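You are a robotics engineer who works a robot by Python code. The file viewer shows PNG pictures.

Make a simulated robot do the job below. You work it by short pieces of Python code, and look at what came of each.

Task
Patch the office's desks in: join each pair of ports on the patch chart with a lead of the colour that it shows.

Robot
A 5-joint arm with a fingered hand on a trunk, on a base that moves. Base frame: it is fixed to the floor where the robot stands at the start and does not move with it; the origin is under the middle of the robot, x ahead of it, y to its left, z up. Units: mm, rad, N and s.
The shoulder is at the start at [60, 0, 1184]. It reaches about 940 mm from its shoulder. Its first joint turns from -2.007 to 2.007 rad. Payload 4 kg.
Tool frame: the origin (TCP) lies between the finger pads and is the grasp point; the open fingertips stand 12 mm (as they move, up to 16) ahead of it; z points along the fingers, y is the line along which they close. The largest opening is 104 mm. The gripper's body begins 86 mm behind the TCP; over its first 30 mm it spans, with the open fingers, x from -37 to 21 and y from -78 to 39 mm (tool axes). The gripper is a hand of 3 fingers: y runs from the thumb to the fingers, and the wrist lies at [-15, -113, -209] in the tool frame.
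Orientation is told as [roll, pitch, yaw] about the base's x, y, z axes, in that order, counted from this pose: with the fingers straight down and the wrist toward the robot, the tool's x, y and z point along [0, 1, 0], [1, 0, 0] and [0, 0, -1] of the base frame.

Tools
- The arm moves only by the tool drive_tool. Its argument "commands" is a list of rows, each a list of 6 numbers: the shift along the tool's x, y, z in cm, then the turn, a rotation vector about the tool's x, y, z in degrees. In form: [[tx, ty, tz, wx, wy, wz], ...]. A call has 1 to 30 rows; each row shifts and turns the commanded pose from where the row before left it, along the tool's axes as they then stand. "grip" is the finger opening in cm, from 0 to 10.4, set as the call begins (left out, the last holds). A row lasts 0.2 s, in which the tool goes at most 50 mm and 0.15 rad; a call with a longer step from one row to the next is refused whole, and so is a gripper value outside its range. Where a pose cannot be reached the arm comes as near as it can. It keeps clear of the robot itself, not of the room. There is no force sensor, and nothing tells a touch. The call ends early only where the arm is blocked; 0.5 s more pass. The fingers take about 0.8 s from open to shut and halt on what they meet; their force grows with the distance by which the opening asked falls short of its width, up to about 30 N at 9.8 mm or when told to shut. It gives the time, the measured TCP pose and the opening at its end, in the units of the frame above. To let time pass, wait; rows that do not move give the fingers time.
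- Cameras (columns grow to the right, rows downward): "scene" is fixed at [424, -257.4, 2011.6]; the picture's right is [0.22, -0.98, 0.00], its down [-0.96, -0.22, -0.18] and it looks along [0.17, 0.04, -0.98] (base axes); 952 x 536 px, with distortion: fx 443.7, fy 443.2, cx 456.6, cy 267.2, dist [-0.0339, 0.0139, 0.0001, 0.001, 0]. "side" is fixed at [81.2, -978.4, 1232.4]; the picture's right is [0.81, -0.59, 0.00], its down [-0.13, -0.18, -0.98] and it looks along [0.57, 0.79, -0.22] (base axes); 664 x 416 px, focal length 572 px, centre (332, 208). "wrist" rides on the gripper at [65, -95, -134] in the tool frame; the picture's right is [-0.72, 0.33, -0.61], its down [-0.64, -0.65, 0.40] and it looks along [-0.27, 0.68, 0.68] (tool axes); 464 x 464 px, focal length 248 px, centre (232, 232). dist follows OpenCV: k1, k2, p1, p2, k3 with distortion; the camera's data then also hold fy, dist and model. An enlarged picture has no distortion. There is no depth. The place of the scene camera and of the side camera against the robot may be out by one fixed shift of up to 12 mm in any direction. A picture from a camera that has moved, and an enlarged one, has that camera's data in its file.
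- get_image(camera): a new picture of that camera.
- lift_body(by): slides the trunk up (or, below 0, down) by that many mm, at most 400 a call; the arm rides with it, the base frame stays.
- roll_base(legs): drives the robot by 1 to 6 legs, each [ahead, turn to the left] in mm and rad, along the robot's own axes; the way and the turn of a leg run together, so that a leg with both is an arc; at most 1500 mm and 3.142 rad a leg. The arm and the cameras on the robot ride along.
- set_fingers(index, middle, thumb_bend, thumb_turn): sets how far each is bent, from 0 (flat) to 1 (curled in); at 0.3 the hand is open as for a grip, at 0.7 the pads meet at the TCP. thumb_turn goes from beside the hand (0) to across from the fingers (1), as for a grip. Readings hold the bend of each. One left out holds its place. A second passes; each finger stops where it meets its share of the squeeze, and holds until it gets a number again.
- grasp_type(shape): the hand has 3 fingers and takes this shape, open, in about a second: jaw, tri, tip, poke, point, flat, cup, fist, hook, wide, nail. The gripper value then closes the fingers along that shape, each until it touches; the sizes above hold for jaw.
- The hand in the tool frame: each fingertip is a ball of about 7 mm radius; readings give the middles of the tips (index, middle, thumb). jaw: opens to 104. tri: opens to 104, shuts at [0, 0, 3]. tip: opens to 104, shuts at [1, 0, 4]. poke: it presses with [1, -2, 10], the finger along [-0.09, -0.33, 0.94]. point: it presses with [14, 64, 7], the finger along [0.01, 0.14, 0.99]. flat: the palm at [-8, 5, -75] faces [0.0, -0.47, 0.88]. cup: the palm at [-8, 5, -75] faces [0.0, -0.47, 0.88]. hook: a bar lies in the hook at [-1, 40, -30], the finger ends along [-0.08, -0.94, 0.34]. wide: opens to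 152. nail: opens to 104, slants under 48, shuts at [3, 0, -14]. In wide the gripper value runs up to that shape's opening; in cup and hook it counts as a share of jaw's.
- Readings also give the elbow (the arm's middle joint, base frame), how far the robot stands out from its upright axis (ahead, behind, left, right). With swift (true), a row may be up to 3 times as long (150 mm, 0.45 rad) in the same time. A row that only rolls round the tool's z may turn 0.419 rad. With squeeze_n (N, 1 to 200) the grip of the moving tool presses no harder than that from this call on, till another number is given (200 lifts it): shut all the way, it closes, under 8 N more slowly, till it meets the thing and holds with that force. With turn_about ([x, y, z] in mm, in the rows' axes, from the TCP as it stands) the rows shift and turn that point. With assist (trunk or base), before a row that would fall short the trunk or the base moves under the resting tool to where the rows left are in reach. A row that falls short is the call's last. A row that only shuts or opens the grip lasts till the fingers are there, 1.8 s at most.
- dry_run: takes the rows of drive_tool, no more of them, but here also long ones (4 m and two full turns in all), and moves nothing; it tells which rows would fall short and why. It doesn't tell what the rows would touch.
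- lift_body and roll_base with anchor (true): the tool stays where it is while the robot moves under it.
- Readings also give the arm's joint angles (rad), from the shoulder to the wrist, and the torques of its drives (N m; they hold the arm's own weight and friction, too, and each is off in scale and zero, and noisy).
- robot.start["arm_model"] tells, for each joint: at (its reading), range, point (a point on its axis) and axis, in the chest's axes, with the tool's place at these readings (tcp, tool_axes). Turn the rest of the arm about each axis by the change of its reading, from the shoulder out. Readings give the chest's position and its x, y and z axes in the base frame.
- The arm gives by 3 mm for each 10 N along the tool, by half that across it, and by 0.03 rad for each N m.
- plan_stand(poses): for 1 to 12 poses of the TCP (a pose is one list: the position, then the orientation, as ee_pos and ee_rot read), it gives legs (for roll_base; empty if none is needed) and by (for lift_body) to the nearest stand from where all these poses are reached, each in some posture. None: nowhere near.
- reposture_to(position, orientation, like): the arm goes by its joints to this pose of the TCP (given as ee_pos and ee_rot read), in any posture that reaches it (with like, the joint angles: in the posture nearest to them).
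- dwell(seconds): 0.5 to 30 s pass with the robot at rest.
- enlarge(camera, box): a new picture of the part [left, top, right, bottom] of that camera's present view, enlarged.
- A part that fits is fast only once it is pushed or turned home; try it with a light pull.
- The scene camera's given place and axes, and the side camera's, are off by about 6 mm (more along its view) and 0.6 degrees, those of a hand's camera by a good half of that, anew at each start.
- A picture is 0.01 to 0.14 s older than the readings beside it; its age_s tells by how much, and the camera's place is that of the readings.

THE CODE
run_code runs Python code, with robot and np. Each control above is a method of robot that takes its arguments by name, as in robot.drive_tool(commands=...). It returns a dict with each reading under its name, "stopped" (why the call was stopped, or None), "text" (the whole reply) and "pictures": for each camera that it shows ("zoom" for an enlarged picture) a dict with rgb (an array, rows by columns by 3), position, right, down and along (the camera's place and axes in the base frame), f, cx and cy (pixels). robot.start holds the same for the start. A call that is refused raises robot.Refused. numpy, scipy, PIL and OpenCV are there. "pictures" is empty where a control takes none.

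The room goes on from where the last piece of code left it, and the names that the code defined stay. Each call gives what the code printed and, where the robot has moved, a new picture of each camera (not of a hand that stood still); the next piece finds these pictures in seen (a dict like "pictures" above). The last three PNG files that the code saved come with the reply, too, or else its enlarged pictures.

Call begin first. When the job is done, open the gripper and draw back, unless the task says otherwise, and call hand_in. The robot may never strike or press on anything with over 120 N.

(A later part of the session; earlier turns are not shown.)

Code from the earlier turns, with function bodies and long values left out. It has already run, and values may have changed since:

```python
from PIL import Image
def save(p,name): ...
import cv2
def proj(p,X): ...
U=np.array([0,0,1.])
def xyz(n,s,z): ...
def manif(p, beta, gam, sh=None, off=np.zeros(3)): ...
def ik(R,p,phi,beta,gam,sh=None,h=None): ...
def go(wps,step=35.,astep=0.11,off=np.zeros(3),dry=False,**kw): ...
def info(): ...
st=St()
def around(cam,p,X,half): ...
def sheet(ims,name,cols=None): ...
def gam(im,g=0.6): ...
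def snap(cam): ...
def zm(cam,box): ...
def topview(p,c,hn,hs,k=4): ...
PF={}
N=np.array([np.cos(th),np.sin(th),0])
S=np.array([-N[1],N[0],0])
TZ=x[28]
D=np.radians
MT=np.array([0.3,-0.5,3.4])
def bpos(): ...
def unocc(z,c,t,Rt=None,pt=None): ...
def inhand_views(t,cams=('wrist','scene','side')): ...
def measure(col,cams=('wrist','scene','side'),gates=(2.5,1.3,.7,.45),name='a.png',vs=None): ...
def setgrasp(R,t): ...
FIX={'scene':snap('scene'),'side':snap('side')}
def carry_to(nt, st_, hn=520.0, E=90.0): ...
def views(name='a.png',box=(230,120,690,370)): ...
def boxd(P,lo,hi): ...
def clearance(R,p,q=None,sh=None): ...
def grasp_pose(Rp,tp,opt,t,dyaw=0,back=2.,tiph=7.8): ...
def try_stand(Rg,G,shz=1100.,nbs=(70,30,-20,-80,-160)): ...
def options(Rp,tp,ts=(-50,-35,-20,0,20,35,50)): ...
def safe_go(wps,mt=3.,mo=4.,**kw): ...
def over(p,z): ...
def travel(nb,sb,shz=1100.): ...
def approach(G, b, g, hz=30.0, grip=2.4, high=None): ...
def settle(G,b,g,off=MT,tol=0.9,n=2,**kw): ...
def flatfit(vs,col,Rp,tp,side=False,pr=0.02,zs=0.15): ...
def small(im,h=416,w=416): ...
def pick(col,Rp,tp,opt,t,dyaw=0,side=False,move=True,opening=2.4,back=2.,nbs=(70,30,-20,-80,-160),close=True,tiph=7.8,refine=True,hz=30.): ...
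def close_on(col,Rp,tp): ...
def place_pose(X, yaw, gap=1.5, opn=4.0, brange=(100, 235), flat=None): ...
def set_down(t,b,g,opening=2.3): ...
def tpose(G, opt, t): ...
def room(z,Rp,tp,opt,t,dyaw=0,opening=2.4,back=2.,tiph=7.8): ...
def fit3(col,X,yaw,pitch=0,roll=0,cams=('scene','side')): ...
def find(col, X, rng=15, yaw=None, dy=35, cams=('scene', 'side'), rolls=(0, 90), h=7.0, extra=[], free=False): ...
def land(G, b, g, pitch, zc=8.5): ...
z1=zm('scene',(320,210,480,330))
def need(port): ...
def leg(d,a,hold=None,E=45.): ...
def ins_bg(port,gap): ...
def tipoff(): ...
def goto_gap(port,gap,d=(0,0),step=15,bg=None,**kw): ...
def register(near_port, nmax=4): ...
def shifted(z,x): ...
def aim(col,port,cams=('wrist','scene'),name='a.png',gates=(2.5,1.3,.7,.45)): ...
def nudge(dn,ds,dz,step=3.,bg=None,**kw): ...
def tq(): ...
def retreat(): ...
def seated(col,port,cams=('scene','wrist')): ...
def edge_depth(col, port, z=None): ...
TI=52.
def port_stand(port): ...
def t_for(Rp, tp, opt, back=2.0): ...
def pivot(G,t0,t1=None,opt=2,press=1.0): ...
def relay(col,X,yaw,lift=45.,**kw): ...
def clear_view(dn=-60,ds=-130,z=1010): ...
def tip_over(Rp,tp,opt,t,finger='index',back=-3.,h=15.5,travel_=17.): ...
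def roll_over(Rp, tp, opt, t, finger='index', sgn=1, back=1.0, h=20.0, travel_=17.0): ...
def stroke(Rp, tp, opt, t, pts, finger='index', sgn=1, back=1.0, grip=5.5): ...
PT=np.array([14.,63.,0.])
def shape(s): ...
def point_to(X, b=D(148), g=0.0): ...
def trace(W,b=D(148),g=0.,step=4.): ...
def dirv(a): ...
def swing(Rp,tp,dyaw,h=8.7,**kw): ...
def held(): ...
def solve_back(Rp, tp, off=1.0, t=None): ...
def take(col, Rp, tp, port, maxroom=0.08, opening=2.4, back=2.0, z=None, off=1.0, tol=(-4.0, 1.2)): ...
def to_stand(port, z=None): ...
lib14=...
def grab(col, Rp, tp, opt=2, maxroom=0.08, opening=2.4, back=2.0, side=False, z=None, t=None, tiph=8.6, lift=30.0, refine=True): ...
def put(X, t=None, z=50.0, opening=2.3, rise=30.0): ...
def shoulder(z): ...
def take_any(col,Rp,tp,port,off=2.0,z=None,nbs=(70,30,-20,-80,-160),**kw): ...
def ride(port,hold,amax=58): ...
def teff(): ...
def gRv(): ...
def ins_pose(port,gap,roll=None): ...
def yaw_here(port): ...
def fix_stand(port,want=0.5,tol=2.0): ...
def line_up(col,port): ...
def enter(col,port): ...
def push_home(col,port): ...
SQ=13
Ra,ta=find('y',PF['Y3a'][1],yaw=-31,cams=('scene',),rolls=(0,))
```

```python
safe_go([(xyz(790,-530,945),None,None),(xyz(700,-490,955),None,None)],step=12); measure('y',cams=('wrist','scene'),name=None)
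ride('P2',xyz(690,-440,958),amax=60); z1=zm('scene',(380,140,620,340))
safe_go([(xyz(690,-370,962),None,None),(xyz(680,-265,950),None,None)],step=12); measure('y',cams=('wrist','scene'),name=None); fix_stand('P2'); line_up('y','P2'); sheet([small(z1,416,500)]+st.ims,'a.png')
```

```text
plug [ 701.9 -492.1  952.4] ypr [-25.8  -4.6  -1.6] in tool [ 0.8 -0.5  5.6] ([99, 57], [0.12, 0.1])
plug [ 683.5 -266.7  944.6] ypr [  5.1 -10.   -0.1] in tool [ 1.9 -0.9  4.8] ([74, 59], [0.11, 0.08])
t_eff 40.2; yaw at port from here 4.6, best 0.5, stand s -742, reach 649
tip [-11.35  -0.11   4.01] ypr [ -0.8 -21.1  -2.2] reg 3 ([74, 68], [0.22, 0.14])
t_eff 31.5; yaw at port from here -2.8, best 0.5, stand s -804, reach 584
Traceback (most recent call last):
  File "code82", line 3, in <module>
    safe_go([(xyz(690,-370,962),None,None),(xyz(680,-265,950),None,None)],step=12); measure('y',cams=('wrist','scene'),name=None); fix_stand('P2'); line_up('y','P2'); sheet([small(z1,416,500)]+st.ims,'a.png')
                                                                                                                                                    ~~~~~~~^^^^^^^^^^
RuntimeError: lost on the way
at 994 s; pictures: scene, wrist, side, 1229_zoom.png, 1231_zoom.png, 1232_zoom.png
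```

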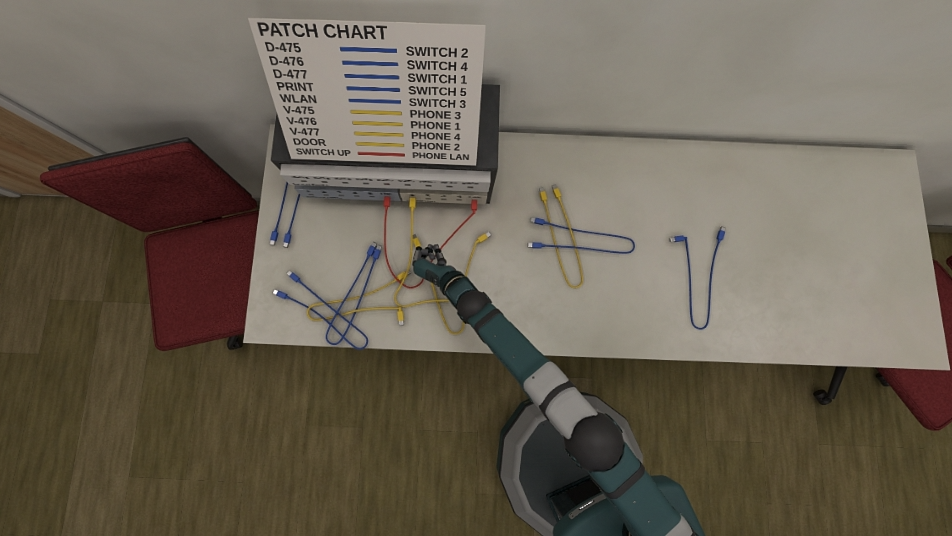

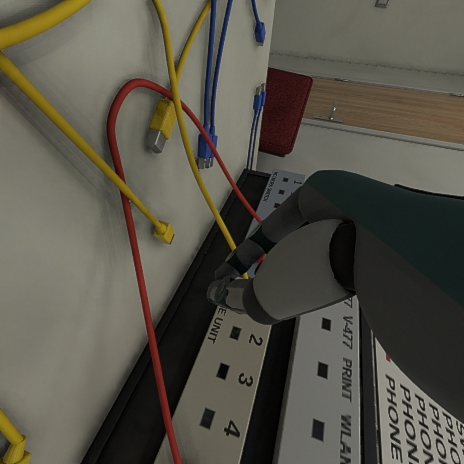

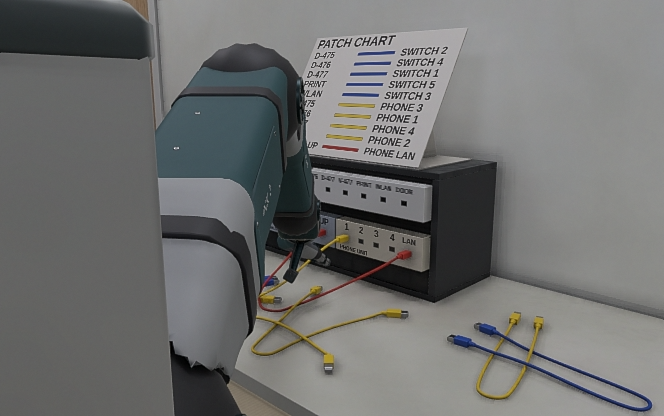

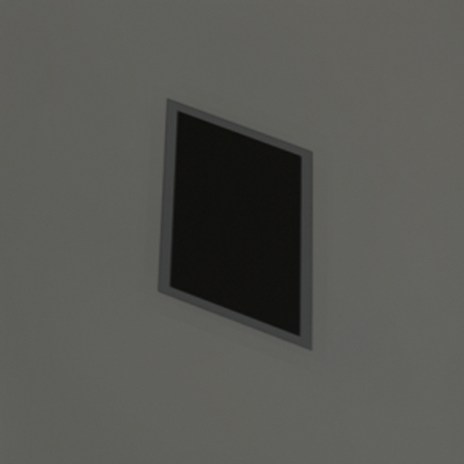

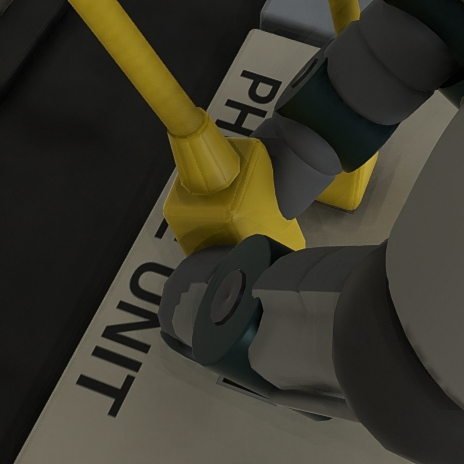

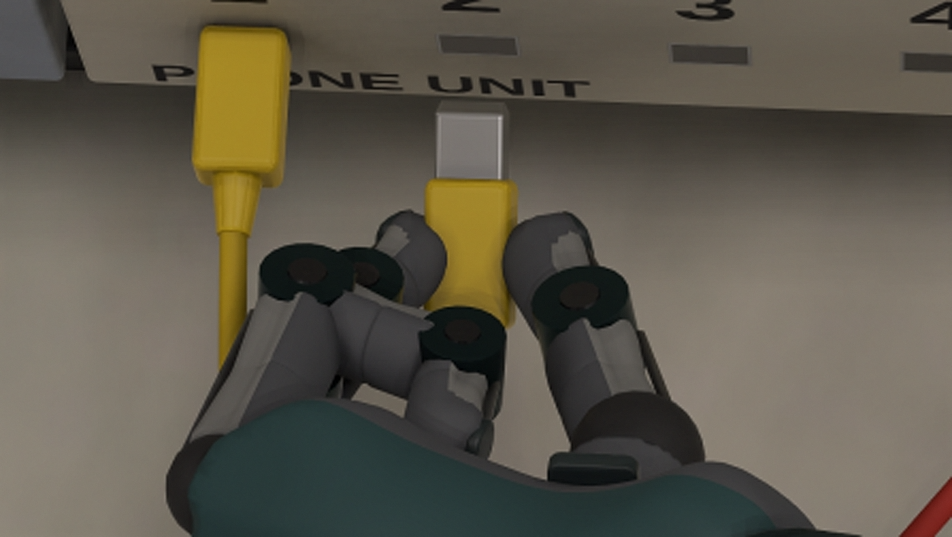

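```python
st.holding=False
print(bpos()); 
try: info()
except Exception as e: print(e)
import inspect
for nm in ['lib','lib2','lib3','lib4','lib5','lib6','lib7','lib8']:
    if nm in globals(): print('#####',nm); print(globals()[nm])
```

```text
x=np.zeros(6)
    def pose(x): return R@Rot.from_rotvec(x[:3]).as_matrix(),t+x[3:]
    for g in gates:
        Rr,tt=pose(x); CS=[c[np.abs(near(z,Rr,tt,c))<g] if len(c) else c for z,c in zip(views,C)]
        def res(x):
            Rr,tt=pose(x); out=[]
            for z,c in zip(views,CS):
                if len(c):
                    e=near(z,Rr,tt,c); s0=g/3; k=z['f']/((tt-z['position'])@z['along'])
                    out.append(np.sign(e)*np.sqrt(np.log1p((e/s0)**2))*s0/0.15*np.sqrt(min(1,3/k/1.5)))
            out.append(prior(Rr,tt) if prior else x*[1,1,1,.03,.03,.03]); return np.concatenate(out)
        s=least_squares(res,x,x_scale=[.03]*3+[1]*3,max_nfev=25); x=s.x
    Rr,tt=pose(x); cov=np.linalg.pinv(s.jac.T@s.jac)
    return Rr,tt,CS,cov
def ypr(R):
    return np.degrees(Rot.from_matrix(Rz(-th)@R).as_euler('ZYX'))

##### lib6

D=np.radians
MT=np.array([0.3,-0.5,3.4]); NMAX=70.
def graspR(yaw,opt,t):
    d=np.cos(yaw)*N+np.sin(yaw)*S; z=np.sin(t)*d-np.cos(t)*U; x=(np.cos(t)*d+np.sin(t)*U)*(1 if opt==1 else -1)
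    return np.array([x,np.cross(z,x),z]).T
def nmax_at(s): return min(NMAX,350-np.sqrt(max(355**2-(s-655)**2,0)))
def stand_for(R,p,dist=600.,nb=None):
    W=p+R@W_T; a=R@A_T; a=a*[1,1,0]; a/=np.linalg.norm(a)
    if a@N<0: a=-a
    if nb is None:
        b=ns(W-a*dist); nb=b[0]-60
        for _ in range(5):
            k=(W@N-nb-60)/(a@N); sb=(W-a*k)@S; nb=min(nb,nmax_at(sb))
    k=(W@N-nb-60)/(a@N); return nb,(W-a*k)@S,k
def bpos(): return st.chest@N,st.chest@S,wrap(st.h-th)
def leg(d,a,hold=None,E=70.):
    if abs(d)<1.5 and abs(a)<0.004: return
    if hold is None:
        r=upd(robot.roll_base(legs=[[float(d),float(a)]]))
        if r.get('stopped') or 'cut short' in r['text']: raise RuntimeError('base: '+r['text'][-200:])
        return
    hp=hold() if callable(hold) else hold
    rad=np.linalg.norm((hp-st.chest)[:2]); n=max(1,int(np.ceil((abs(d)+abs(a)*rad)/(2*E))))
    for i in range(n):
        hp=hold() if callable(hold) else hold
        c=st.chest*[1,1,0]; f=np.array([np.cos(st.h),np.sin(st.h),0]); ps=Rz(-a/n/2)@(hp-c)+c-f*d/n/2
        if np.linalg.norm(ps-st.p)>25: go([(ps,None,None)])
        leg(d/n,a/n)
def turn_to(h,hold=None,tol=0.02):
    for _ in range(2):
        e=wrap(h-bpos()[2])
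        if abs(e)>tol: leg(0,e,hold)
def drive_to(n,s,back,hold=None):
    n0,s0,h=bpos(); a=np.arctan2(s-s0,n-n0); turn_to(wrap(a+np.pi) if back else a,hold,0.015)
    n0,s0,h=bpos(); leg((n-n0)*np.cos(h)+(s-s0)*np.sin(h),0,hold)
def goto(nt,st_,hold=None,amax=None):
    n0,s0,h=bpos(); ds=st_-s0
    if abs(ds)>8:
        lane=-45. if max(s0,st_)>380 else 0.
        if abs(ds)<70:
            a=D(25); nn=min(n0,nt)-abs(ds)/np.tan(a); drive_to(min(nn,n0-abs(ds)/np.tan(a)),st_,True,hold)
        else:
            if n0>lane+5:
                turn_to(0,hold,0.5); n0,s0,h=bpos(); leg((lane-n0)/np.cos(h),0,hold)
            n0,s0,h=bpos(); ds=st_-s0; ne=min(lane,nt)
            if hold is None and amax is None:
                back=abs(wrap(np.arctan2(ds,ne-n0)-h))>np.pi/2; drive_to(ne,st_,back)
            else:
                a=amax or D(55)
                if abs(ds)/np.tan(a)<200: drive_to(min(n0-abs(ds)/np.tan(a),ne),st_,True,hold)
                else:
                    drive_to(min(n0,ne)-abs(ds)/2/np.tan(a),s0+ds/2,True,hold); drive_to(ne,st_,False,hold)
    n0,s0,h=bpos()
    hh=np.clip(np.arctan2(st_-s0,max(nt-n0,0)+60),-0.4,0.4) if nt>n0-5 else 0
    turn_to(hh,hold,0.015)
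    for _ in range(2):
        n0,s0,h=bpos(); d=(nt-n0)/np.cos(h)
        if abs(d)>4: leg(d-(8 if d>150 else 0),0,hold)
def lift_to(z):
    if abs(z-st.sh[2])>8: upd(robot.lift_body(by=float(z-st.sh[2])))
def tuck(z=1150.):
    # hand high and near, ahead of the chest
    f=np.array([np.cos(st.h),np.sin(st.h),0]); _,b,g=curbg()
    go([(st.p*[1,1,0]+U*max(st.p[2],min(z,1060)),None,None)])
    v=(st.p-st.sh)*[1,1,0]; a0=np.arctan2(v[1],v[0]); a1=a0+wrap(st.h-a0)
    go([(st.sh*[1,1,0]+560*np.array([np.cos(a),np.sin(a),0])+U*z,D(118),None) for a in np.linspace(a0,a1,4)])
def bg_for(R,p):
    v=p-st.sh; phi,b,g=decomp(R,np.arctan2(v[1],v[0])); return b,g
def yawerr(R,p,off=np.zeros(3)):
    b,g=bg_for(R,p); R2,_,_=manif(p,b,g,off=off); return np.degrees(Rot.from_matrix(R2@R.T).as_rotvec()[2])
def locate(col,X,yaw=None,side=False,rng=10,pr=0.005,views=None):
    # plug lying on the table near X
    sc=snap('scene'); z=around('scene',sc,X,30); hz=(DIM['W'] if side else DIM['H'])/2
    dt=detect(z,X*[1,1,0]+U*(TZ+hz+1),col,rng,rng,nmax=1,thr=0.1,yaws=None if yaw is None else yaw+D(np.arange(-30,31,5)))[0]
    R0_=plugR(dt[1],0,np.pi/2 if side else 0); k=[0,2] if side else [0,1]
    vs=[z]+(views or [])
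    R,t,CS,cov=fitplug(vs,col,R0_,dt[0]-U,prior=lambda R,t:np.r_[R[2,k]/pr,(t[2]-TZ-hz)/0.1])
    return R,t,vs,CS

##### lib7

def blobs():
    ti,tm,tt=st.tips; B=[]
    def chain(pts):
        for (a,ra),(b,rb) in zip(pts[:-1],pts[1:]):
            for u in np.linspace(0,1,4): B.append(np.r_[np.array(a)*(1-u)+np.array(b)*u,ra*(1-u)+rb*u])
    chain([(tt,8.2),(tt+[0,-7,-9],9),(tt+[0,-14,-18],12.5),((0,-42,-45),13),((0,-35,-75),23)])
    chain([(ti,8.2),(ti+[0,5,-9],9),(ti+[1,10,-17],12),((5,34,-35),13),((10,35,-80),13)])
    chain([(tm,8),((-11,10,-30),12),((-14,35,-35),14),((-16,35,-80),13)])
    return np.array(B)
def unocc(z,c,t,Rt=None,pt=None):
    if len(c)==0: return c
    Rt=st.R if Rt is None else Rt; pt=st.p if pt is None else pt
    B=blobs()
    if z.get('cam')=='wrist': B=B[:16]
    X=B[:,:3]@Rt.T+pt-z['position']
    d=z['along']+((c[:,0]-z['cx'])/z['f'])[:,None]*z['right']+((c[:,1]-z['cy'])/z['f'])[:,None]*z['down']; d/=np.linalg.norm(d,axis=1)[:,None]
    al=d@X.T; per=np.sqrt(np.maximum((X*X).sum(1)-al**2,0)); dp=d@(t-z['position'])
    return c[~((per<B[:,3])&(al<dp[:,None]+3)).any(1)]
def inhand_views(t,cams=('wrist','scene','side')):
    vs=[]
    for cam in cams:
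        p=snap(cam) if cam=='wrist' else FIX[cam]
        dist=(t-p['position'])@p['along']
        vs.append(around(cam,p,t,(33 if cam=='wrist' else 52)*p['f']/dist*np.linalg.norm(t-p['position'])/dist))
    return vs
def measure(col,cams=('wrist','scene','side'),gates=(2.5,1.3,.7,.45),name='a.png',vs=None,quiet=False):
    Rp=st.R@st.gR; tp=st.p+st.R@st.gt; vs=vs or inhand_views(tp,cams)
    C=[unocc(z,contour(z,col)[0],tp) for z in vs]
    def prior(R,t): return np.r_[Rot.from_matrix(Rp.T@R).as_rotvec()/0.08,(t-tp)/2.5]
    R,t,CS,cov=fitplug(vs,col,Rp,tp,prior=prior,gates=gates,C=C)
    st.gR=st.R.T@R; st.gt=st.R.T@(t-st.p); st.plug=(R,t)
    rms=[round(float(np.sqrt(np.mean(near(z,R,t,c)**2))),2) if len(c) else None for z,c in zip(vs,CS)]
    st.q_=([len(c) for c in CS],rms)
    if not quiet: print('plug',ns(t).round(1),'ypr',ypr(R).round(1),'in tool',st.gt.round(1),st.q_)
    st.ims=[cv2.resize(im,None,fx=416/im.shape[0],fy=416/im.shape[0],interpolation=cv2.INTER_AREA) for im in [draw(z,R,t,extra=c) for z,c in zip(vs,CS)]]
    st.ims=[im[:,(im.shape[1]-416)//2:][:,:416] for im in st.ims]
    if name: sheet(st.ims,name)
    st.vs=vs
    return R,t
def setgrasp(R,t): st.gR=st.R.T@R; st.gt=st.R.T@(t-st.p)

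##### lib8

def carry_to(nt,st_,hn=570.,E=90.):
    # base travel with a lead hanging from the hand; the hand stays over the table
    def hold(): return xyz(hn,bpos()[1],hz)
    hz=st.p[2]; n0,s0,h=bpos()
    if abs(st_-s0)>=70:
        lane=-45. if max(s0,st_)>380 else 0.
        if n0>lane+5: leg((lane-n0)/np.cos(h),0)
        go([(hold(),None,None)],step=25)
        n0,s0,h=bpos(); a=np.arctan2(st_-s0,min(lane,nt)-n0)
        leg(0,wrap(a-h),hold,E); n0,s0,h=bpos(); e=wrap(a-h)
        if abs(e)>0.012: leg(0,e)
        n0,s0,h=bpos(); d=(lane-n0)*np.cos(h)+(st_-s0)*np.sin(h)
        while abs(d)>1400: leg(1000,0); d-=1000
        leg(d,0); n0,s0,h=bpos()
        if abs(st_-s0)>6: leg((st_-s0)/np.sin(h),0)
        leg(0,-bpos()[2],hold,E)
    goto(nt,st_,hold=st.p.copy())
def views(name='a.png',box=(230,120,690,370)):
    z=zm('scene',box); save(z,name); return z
at 994 s; pictures: none, as the robot has not moved
```

```python
ALL=''.join('\n#####'+nm+'\n'+globals()[nm] for nm in ['lib']+['lib%d'%i for i in range(2,17)] if nm in globals())
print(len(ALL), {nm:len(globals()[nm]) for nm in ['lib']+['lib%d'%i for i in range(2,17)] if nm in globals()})
print(bpos()); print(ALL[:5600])
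```

```text
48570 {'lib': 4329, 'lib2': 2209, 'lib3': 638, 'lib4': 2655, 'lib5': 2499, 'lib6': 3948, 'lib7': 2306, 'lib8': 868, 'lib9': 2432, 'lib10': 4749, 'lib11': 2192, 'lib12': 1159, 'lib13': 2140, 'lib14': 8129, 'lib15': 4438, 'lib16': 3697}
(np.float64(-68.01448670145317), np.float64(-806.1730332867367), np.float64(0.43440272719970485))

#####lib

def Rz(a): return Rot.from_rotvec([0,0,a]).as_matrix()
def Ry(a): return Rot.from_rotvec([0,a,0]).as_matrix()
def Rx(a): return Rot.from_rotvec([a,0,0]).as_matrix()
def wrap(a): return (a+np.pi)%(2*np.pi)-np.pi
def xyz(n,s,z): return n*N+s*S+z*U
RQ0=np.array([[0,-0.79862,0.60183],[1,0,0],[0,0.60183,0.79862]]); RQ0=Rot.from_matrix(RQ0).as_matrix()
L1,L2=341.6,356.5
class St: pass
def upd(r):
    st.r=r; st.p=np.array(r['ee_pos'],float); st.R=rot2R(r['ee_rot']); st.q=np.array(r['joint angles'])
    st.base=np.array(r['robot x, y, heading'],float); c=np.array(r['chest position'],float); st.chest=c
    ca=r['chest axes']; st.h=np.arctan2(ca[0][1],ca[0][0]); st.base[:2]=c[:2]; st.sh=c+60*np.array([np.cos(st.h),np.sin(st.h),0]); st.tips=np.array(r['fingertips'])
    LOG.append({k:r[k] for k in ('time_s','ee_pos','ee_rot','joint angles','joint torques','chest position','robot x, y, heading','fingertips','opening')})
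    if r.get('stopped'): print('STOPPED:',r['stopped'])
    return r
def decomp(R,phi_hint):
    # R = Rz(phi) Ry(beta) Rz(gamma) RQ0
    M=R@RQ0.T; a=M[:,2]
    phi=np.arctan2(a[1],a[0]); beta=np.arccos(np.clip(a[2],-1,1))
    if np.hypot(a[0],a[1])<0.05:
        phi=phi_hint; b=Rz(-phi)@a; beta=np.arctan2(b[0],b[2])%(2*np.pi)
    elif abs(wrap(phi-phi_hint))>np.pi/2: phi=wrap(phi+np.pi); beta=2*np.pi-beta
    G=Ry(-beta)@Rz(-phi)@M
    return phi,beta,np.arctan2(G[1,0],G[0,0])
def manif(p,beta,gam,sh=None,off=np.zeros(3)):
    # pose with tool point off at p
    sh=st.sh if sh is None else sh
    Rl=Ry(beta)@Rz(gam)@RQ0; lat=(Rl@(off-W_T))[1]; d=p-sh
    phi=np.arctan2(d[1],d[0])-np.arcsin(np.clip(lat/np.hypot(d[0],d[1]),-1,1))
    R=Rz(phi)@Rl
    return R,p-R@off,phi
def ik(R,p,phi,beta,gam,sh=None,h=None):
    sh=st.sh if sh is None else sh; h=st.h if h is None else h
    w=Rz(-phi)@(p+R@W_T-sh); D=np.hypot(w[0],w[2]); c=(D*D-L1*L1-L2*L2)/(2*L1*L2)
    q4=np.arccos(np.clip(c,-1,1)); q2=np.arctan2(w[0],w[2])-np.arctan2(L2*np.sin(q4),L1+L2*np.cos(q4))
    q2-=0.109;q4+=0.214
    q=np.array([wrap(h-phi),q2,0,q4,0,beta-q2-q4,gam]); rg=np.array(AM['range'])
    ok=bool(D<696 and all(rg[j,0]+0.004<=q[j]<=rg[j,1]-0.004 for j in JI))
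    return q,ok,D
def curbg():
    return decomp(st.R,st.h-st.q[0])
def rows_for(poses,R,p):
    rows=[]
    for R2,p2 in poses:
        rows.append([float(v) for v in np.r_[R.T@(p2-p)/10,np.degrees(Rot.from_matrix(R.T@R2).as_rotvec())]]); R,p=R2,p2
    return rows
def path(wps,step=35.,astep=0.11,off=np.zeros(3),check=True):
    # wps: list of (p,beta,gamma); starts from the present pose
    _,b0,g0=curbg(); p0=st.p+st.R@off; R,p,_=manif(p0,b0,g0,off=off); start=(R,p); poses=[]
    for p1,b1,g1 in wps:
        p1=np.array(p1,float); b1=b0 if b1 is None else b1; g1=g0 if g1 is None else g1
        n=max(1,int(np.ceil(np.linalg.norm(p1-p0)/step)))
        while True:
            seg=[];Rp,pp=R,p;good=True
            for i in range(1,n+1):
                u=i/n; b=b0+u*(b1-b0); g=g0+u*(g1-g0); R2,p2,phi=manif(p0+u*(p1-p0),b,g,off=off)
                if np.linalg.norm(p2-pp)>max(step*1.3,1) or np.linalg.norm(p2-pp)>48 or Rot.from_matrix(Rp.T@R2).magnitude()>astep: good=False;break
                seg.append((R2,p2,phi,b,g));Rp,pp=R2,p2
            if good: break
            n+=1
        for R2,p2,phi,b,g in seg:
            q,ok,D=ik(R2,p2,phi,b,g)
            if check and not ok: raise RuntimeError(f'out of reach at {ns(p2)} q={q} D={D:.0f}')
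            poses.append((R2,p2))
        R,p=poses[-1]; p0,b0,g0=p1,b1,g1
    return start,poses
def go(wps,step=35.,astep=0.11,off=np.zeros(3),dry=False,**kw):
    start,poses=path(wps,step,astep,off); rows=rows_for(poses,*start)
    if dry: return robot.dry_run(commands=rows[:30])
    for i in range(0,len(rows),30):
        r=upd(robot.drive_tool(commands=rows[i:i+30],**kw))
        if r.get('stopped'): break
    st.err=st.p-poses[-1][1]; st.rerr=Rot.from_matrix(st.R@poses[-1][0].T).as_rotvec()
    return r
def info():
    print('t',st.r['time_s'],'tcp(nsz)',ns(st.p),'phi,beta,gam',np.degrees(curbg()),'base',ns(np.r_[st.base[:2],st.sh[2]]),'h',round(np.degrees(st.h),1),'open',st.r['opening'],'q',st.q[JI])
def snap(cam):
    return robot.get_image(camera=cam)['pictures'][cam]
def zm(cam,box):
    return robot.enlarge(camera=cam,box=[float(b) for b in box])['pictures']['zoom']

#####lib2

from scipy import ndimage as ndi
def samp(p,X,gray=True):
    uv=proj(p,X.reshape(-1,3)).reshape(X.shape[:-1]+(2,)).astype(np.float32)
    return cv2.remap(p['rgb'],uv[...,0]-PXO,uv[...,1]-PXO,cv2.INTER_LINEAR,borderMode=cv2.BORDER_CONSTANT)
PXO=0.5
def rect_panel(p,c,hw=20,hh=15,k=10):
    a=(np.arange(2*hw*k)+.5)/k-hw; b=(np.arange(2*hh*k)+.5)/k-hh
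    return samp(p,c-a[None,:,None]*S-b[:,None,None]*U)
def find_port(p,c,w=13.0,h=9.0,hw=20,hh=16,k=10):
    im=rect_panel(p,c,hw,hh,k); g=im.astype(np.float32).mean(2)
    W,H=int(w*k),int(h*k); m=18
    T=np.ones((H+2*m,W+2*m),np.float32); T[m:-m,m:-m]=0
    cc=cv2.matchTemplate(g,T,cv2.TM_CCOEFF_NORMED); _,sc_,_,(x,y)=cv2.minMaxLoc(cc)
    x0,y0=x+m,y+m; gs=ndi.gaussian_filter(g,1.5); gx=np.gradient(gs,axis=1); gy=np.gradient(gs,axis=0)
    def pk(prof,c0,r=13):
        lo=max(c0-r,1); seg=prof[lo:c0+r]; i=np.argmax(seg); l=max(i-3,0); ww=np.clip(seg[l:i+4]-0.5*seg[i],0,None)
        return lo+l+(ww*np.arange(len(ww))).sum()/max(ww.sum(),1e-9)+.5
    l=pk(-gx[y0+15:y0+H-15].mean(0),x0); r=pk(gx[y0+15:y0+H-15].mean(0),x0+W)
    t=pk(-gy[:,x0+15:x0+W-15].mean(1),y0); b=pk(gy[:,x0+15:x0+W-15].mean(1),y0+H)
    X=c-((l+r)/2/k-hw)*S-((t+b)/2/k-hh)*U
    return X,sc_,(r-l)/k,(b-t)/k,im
at 994 s; pictures: none, as the robot has not moved
```

```python
print(lib14[:2500]); 
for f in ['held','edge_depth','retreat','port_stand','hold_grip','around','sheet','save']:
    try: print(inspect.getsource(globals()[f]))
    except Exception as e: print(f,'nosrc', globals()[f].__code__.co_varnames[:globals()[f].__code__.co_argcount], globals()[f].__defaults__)
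info(); print(SQ,TI,st.r['shape'])
z=views('a.png',(230,100,750,390))
```

```text
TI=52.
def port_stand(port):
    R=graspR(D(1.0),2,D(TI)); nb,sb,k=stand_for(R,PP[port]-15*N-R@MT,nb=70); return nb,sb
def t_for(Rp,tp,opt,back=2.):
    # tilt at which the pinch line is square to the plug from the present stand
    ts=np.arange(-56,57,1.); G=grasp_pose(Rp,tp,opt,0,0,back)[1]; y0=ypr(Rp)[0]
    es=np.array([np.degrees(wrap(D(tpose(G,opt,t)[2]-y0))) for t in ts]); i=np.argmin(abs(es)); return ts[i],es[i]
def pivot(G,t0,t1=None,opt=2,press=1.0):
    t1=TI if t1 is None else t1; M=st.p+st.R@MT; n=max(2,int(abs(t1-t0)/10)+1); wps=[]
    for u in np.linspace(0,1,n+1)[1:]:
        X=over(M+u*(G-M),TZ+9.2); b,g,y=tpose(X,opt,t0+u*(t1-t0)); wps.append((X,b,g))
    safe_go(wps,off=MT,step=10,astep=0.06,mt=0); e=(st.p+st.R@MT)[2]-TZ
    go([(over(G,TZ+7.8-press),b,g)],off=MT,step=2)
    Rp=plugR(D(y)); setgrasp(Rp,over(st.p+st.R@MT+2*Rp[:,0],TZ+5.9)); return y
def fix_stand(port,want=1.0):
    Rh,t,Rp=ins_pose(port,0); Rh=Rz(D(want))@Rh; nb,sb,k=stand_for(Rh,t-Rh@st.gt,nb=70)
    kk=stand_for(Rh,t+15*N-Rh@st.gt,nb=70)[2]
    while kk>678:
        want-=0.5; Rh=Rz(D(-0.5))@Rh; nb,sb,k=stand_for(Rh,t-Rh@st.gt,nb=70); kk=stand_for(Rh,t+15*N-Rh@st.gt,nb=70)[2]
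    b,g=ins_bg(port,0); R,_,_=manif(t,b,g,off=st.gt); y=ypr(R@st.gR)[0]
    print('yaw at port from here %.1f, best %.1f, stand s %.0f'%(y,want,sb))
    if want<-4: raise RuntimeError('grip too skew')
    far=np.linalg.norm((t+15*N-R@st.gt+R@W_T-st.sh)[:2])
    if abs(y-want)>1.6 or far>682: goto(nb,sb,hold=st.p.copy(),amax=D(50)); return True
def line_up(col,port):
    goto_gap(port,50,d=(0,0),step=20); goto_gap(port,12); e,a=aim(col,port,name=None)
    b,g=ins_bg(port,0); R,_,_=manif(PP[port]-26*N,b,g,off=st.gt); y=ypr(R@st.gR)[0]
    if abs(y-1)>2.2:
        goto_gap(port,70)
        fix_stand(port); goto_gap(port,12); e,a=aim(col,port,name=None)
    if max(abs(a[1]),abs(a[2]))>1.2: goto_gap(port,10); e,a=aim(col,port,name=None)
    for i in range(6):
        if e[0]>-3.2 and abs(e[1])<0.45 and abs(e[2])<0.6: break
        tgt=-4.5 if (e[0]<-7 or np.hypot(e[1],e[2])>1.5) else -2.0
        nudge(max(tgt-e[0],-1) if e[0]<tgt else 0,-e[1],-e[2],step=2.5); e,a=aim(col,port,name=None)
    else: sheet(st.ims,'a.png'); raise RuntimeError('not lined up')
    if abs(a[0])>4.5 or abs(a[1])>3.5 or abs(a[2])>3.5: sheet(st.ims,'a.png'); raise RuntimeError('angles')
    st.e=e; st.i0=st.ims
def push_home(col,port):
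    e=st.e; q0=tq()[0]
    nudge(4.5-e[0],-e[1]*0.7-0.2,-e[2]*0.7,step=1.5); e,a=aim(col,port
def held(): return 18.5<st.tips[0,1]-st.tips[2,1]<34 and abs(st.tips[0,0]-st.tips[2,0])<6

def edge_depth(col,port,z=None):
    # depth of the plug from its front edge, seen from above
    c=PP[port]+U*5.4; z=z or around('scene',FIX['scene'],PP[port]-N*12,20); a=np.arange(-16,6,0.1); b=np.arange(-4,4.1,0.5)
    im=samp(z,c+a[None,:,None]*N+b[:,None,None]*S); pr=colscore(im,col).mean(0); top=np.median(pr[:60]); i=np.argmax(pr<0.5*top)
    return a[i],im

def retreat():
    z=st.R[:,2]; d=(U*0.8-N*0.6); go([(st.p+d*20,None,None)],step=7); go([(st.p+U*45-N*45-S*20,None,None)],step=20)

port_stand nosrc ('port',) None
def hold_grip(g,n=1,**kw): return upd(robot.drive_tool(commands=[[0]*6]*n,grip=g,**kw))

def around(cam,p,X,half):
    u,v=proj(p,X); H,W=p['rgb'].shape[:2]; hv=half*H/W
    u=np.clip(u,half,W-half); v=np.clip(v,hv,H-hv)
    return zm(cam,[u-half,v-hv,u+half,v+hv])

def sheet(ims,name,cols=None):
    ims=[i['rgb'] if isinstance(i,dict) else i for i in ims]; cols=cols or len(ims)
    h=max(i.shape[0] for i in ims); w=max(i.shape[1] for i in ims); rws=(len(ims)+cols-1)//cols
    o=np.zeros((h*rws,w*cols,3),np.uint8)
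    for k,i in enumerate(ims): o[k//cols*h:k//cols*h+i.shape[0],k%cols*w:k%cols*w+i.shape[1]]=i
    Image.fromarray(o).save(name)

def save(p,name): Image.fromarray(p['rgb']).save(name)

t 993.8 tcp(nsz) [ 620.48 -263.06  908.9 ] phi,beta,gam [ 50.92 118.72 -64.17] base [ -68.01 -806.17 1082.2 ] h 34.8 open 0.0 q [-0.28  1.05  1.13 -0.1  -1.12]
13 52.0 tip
at 994 s; pictures: a.png
```

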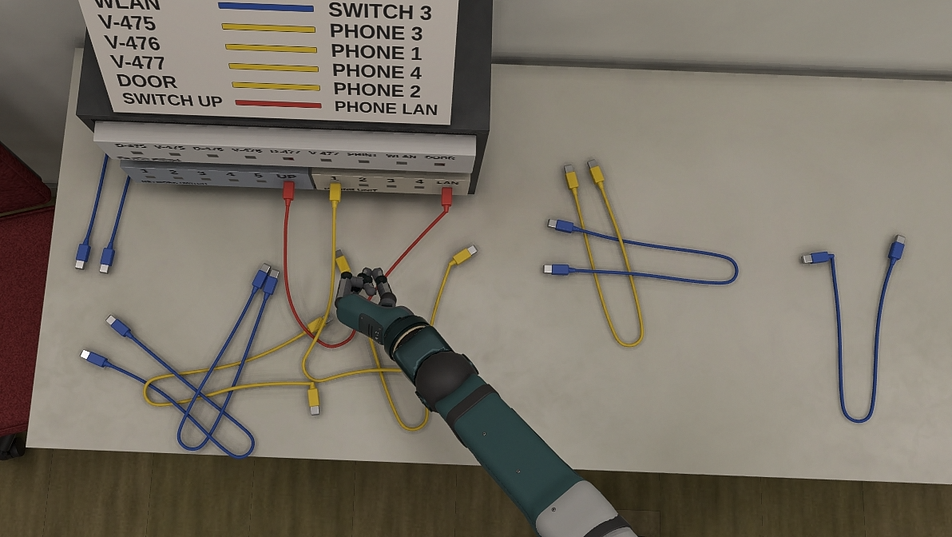

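```python
go([(st.p+U*60-N*40-S*40,None,None)],step=20,grip=2.4)
safe_go([(xyz(480,-620,1060),D(125),D(-45))],off=MT)
z=views('a.png',(330,170,550,294+40))
R,t=find('y',xyz(655,-215,TZ+7),rng=20,yaw=20,dy=50,cams=('scene',),free=True)
sheet(st.fims,'b.png')
```

```text
found y [ 652.08 -215.36  827.46] ypr [25.46  5.51  1.26] det 0.85 n [147] score 137
at 999 s; pictures: scene, wrist, side, a.png, b.png
```

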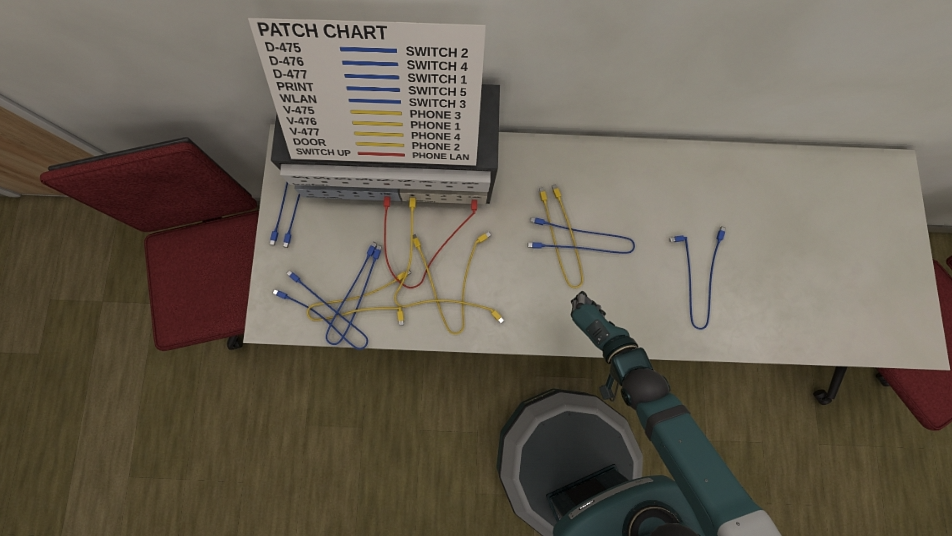

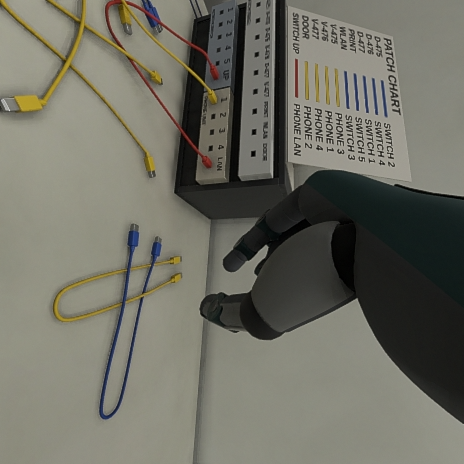

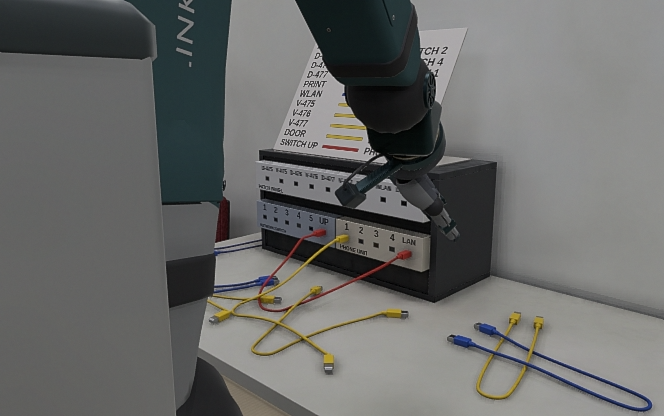

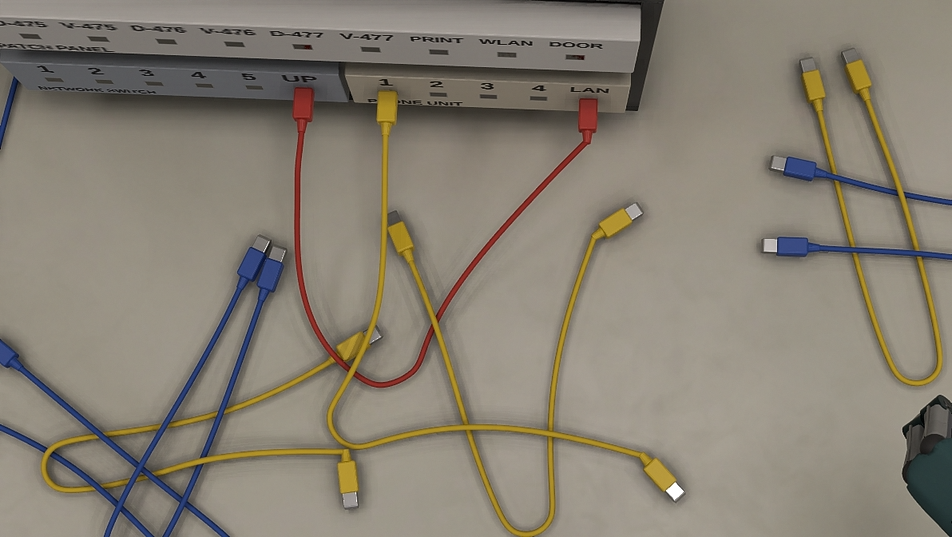

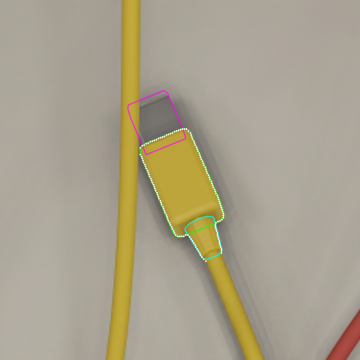

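```python
R,t=find('y',xyz(652,-215,TZ+9),rng=10,yaw=25,dy=20,cams=('scene','side'),free=True,rolls=(0,),h=10)
sheet(st.fims,'b.png')
z1=zm('scene',(425,285,485,319)); z2=zm('side',(230,265,420,384)); z3=zm('scene',(385,255,445,289))
sheet([small(z1,400,710),small(z3,400,710)],'a.png'); save(z2,'c.png')
```

```text
found y [ 651.94 -215.42  828.05] ypr [25.5  10.09  0.37] det 0.85 n [146, 128] score 248
at 999 s; pictures: b.png, a.png, c.png
```

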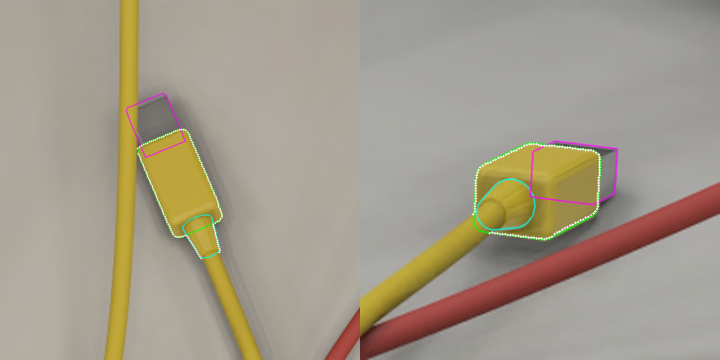

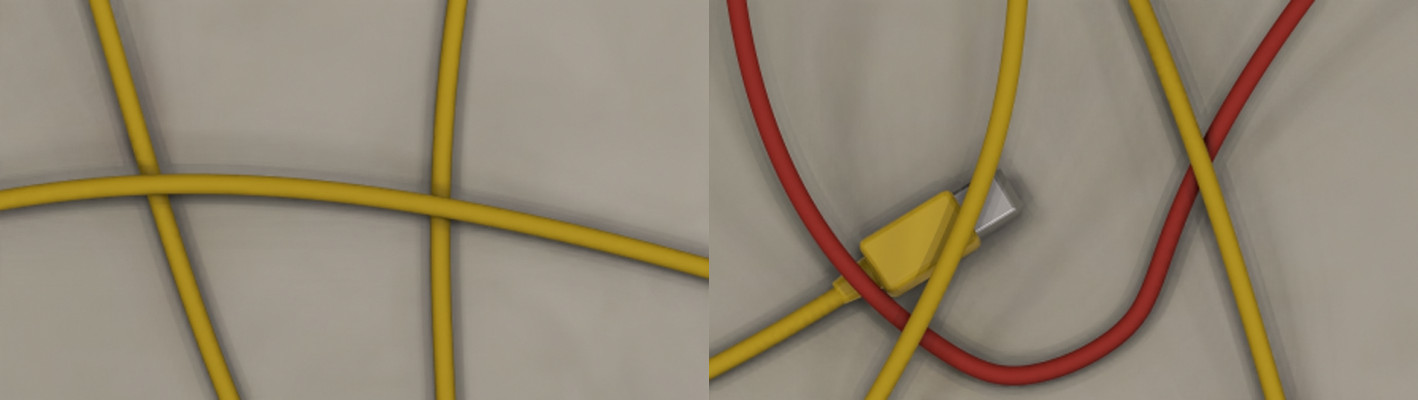

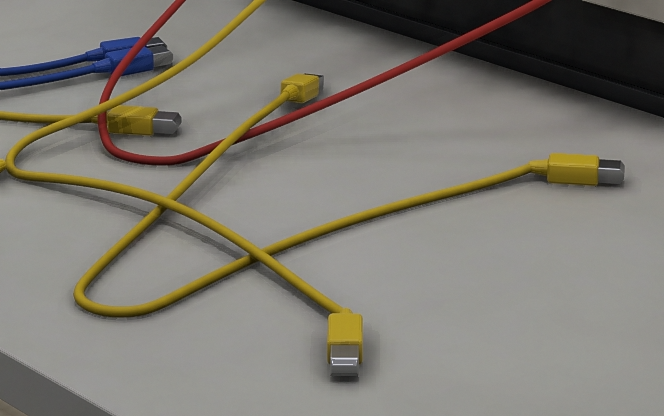

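```python
lib17='''
def gridview(n0=350,n1=760,s0=-560,s1=240,h=4.,k=None,name='a.png',extra=None):
    c=xyz((n0+n1)/2,(s0+s1)/2,TZ+h); k=k or min(4,1500/(s1-s0),1000/(n1-n0))
    cs=proj(FIX['scene'],np.array([xyz(a,b,TZ+h) for a in(n0,n1) for b in(s0,s1)])); u0,v0=cs.min(0); u1,v1=cs.max(0)
    nx=1 if u1-u0<230 else 2; out=None
    hn,hs=(n1-n0)/2,(s1-s0)/2; w=(u1-u0)/nx; ny=int(np.ceil((v1-v0)/(w*536/952))); hh=(v1-v0)/ny
    for i in range(nx):
        for j in range(ny):
            cu,cv_=u0+w*(i+.5),v0+hh*(j+.5); hw=w/2+3; z=zm('scene',(cu-hw,cv_-hw*536/952,cu+hw,cv_+hw*536/952)); im=topview(z,c,hn,hs,k)
            m=cv2.erode((im.max(2)>0).astype(np.uint8),np.ones((5,5),np.uint8))>0
            if out is None: out=np.zeros_like(im)
            out[m]=im[m]
    o=gam(out,0.8).copy(); px=lambda n,s:(int((s1-s)*k),int((n1-n)*k))
    for n in range(int(np.ceil(n0/50))*50,n1,50):
        cv2.putText(o,str(n),(2,px(n,0)[1]+4),0,0.45,(0,0,0),1,cv2.LINE_AA)
        for s in range(int(np.ceil(s0/50))*50,s1,50): cv2.drawMarker(o,px(n,s),(0,90,0),cv2.MARKER_CROSS,7,1)
    for s in range(int(np.ceil(s0/50))*50,s1,50): cv2.putText(o,str(s),(px(0,s)[0]-16,o.shape[0]-4),0,0.45,(255,255,255),1,cv2.LINE_AA)
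    if name: Image.fromarray(o).save(name)
    return o
'''
exec(lib17)
o=gridview(340,760,-520,-80)
```

```text
at 999 s; pictures: a.png
```

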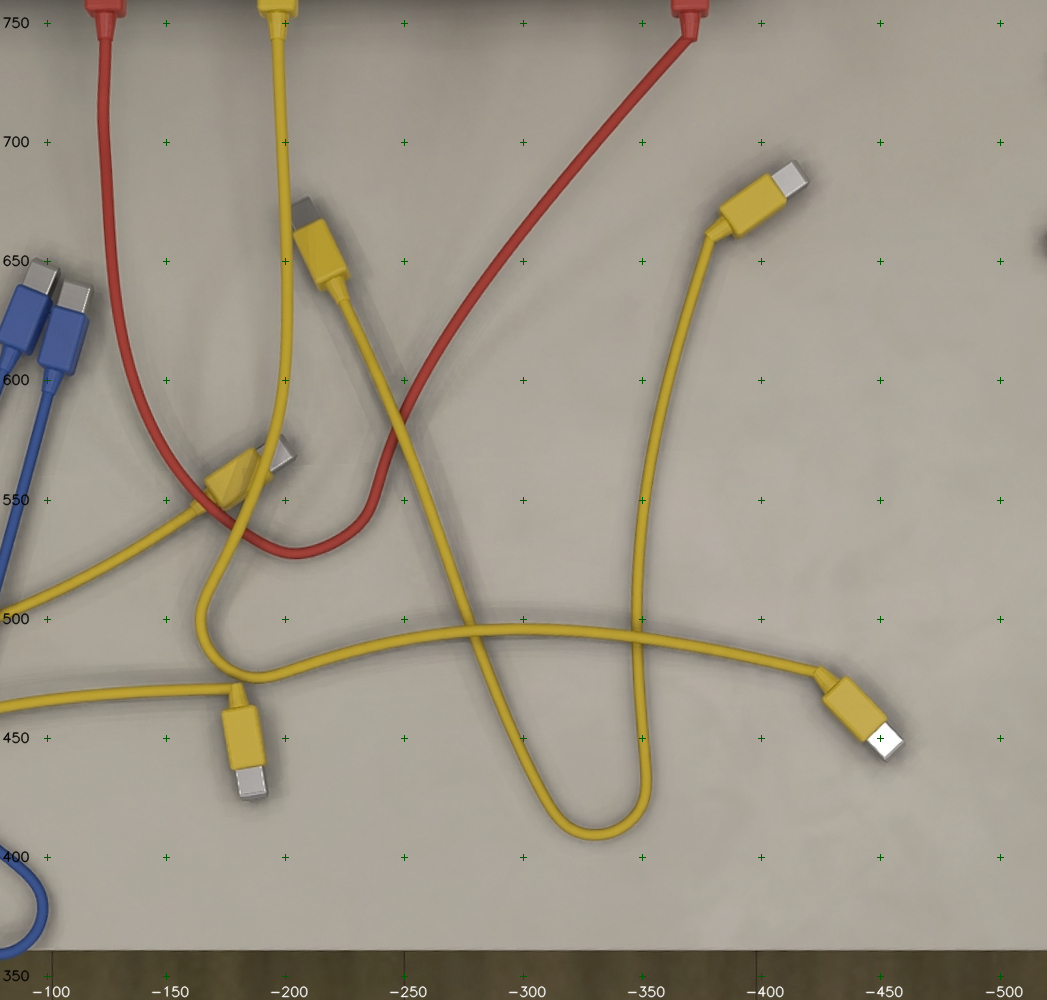

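```python
W=[xyz(432,-331,TZ+7.8),xyz(430,-290,TZ+7.8),xyz(428,-245,TZ+7.8)]
for X in W:
    R_,p_,phi=manif(X,D(148),0.,off=PT); print(ik(R_,p_,phi,D(148),0.)[1:], )
trace(W)
go([(st.p+U*80-S*150,None,None)])
o=gridview(340,760,-520,-80)
```

```text
(True, np.float64(475.8591694898571))
(True, np.float64(504.2526974334376))
(True, np.float64(536.9993785257585))
down err [ 0.57  0.2  -2.72]
at 1015 s; pictures: scene, wrist, side, a.png
```

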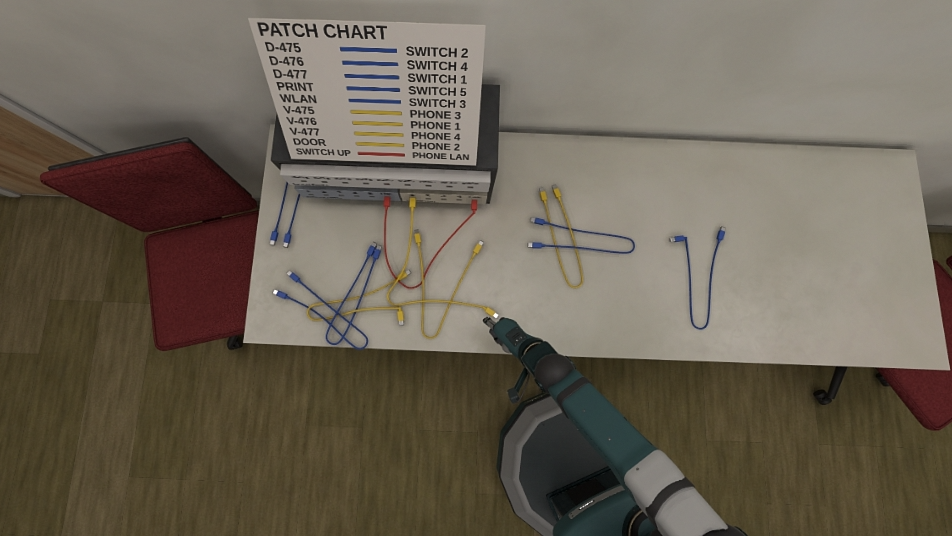

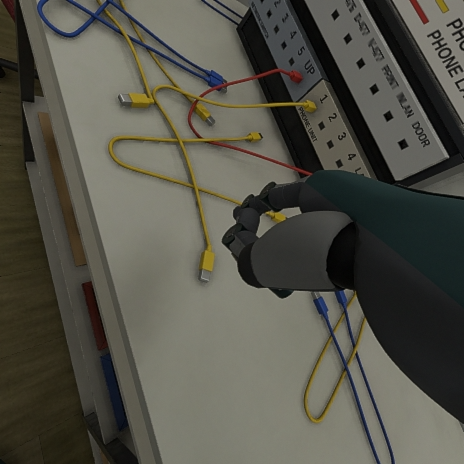

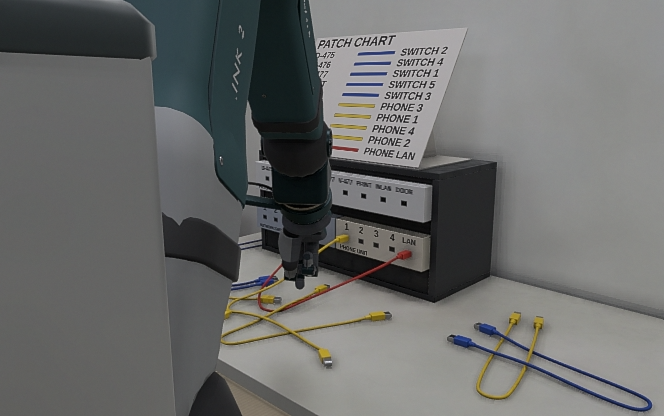

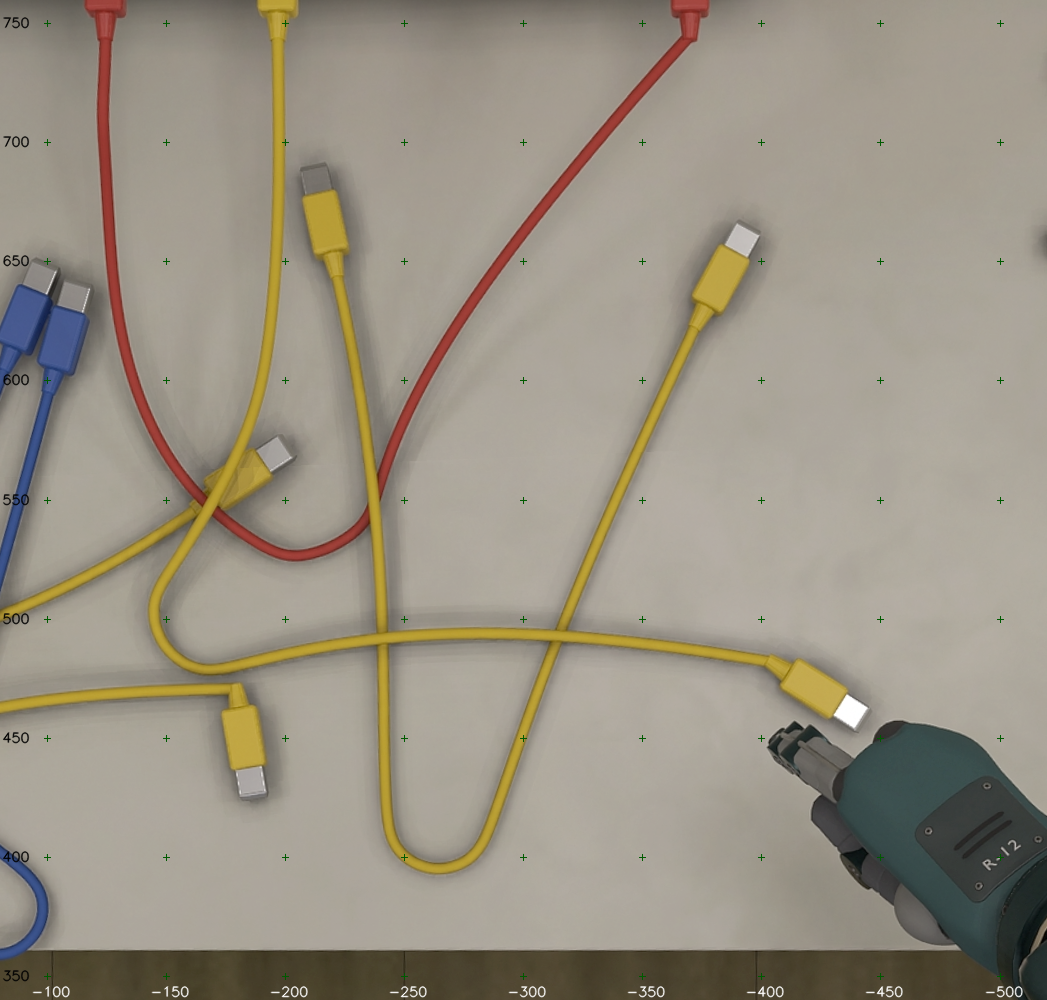

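```python
W=[xyz(418,-263,TZ+8.5),xyz(418,-222,TZ+8.5)]
trace(W)
go([(st.p+U*100-S*150,None,None)])
R,t=find('y',xyz(666,-217,TZ+9),rng=15,yaw=5,dy=20,cams=('scene','side'),free=True,rolls=(0,),h=8)
print(port_stand('P2'))
o=gridview(340,760,-520,-80); sheet(st.fims,'b.png')
```

```text
down err [1.16 1.22 0.33]
found y [ 665.5  -220.93  825.84] ypr [18.82 -0.26 -1.43] det 0.94 n [154, 125] score 259
(70, np.float64(-807.9418716242141))
at 1024 s; pictures: scene, wrist, side, a.png, b.png
```

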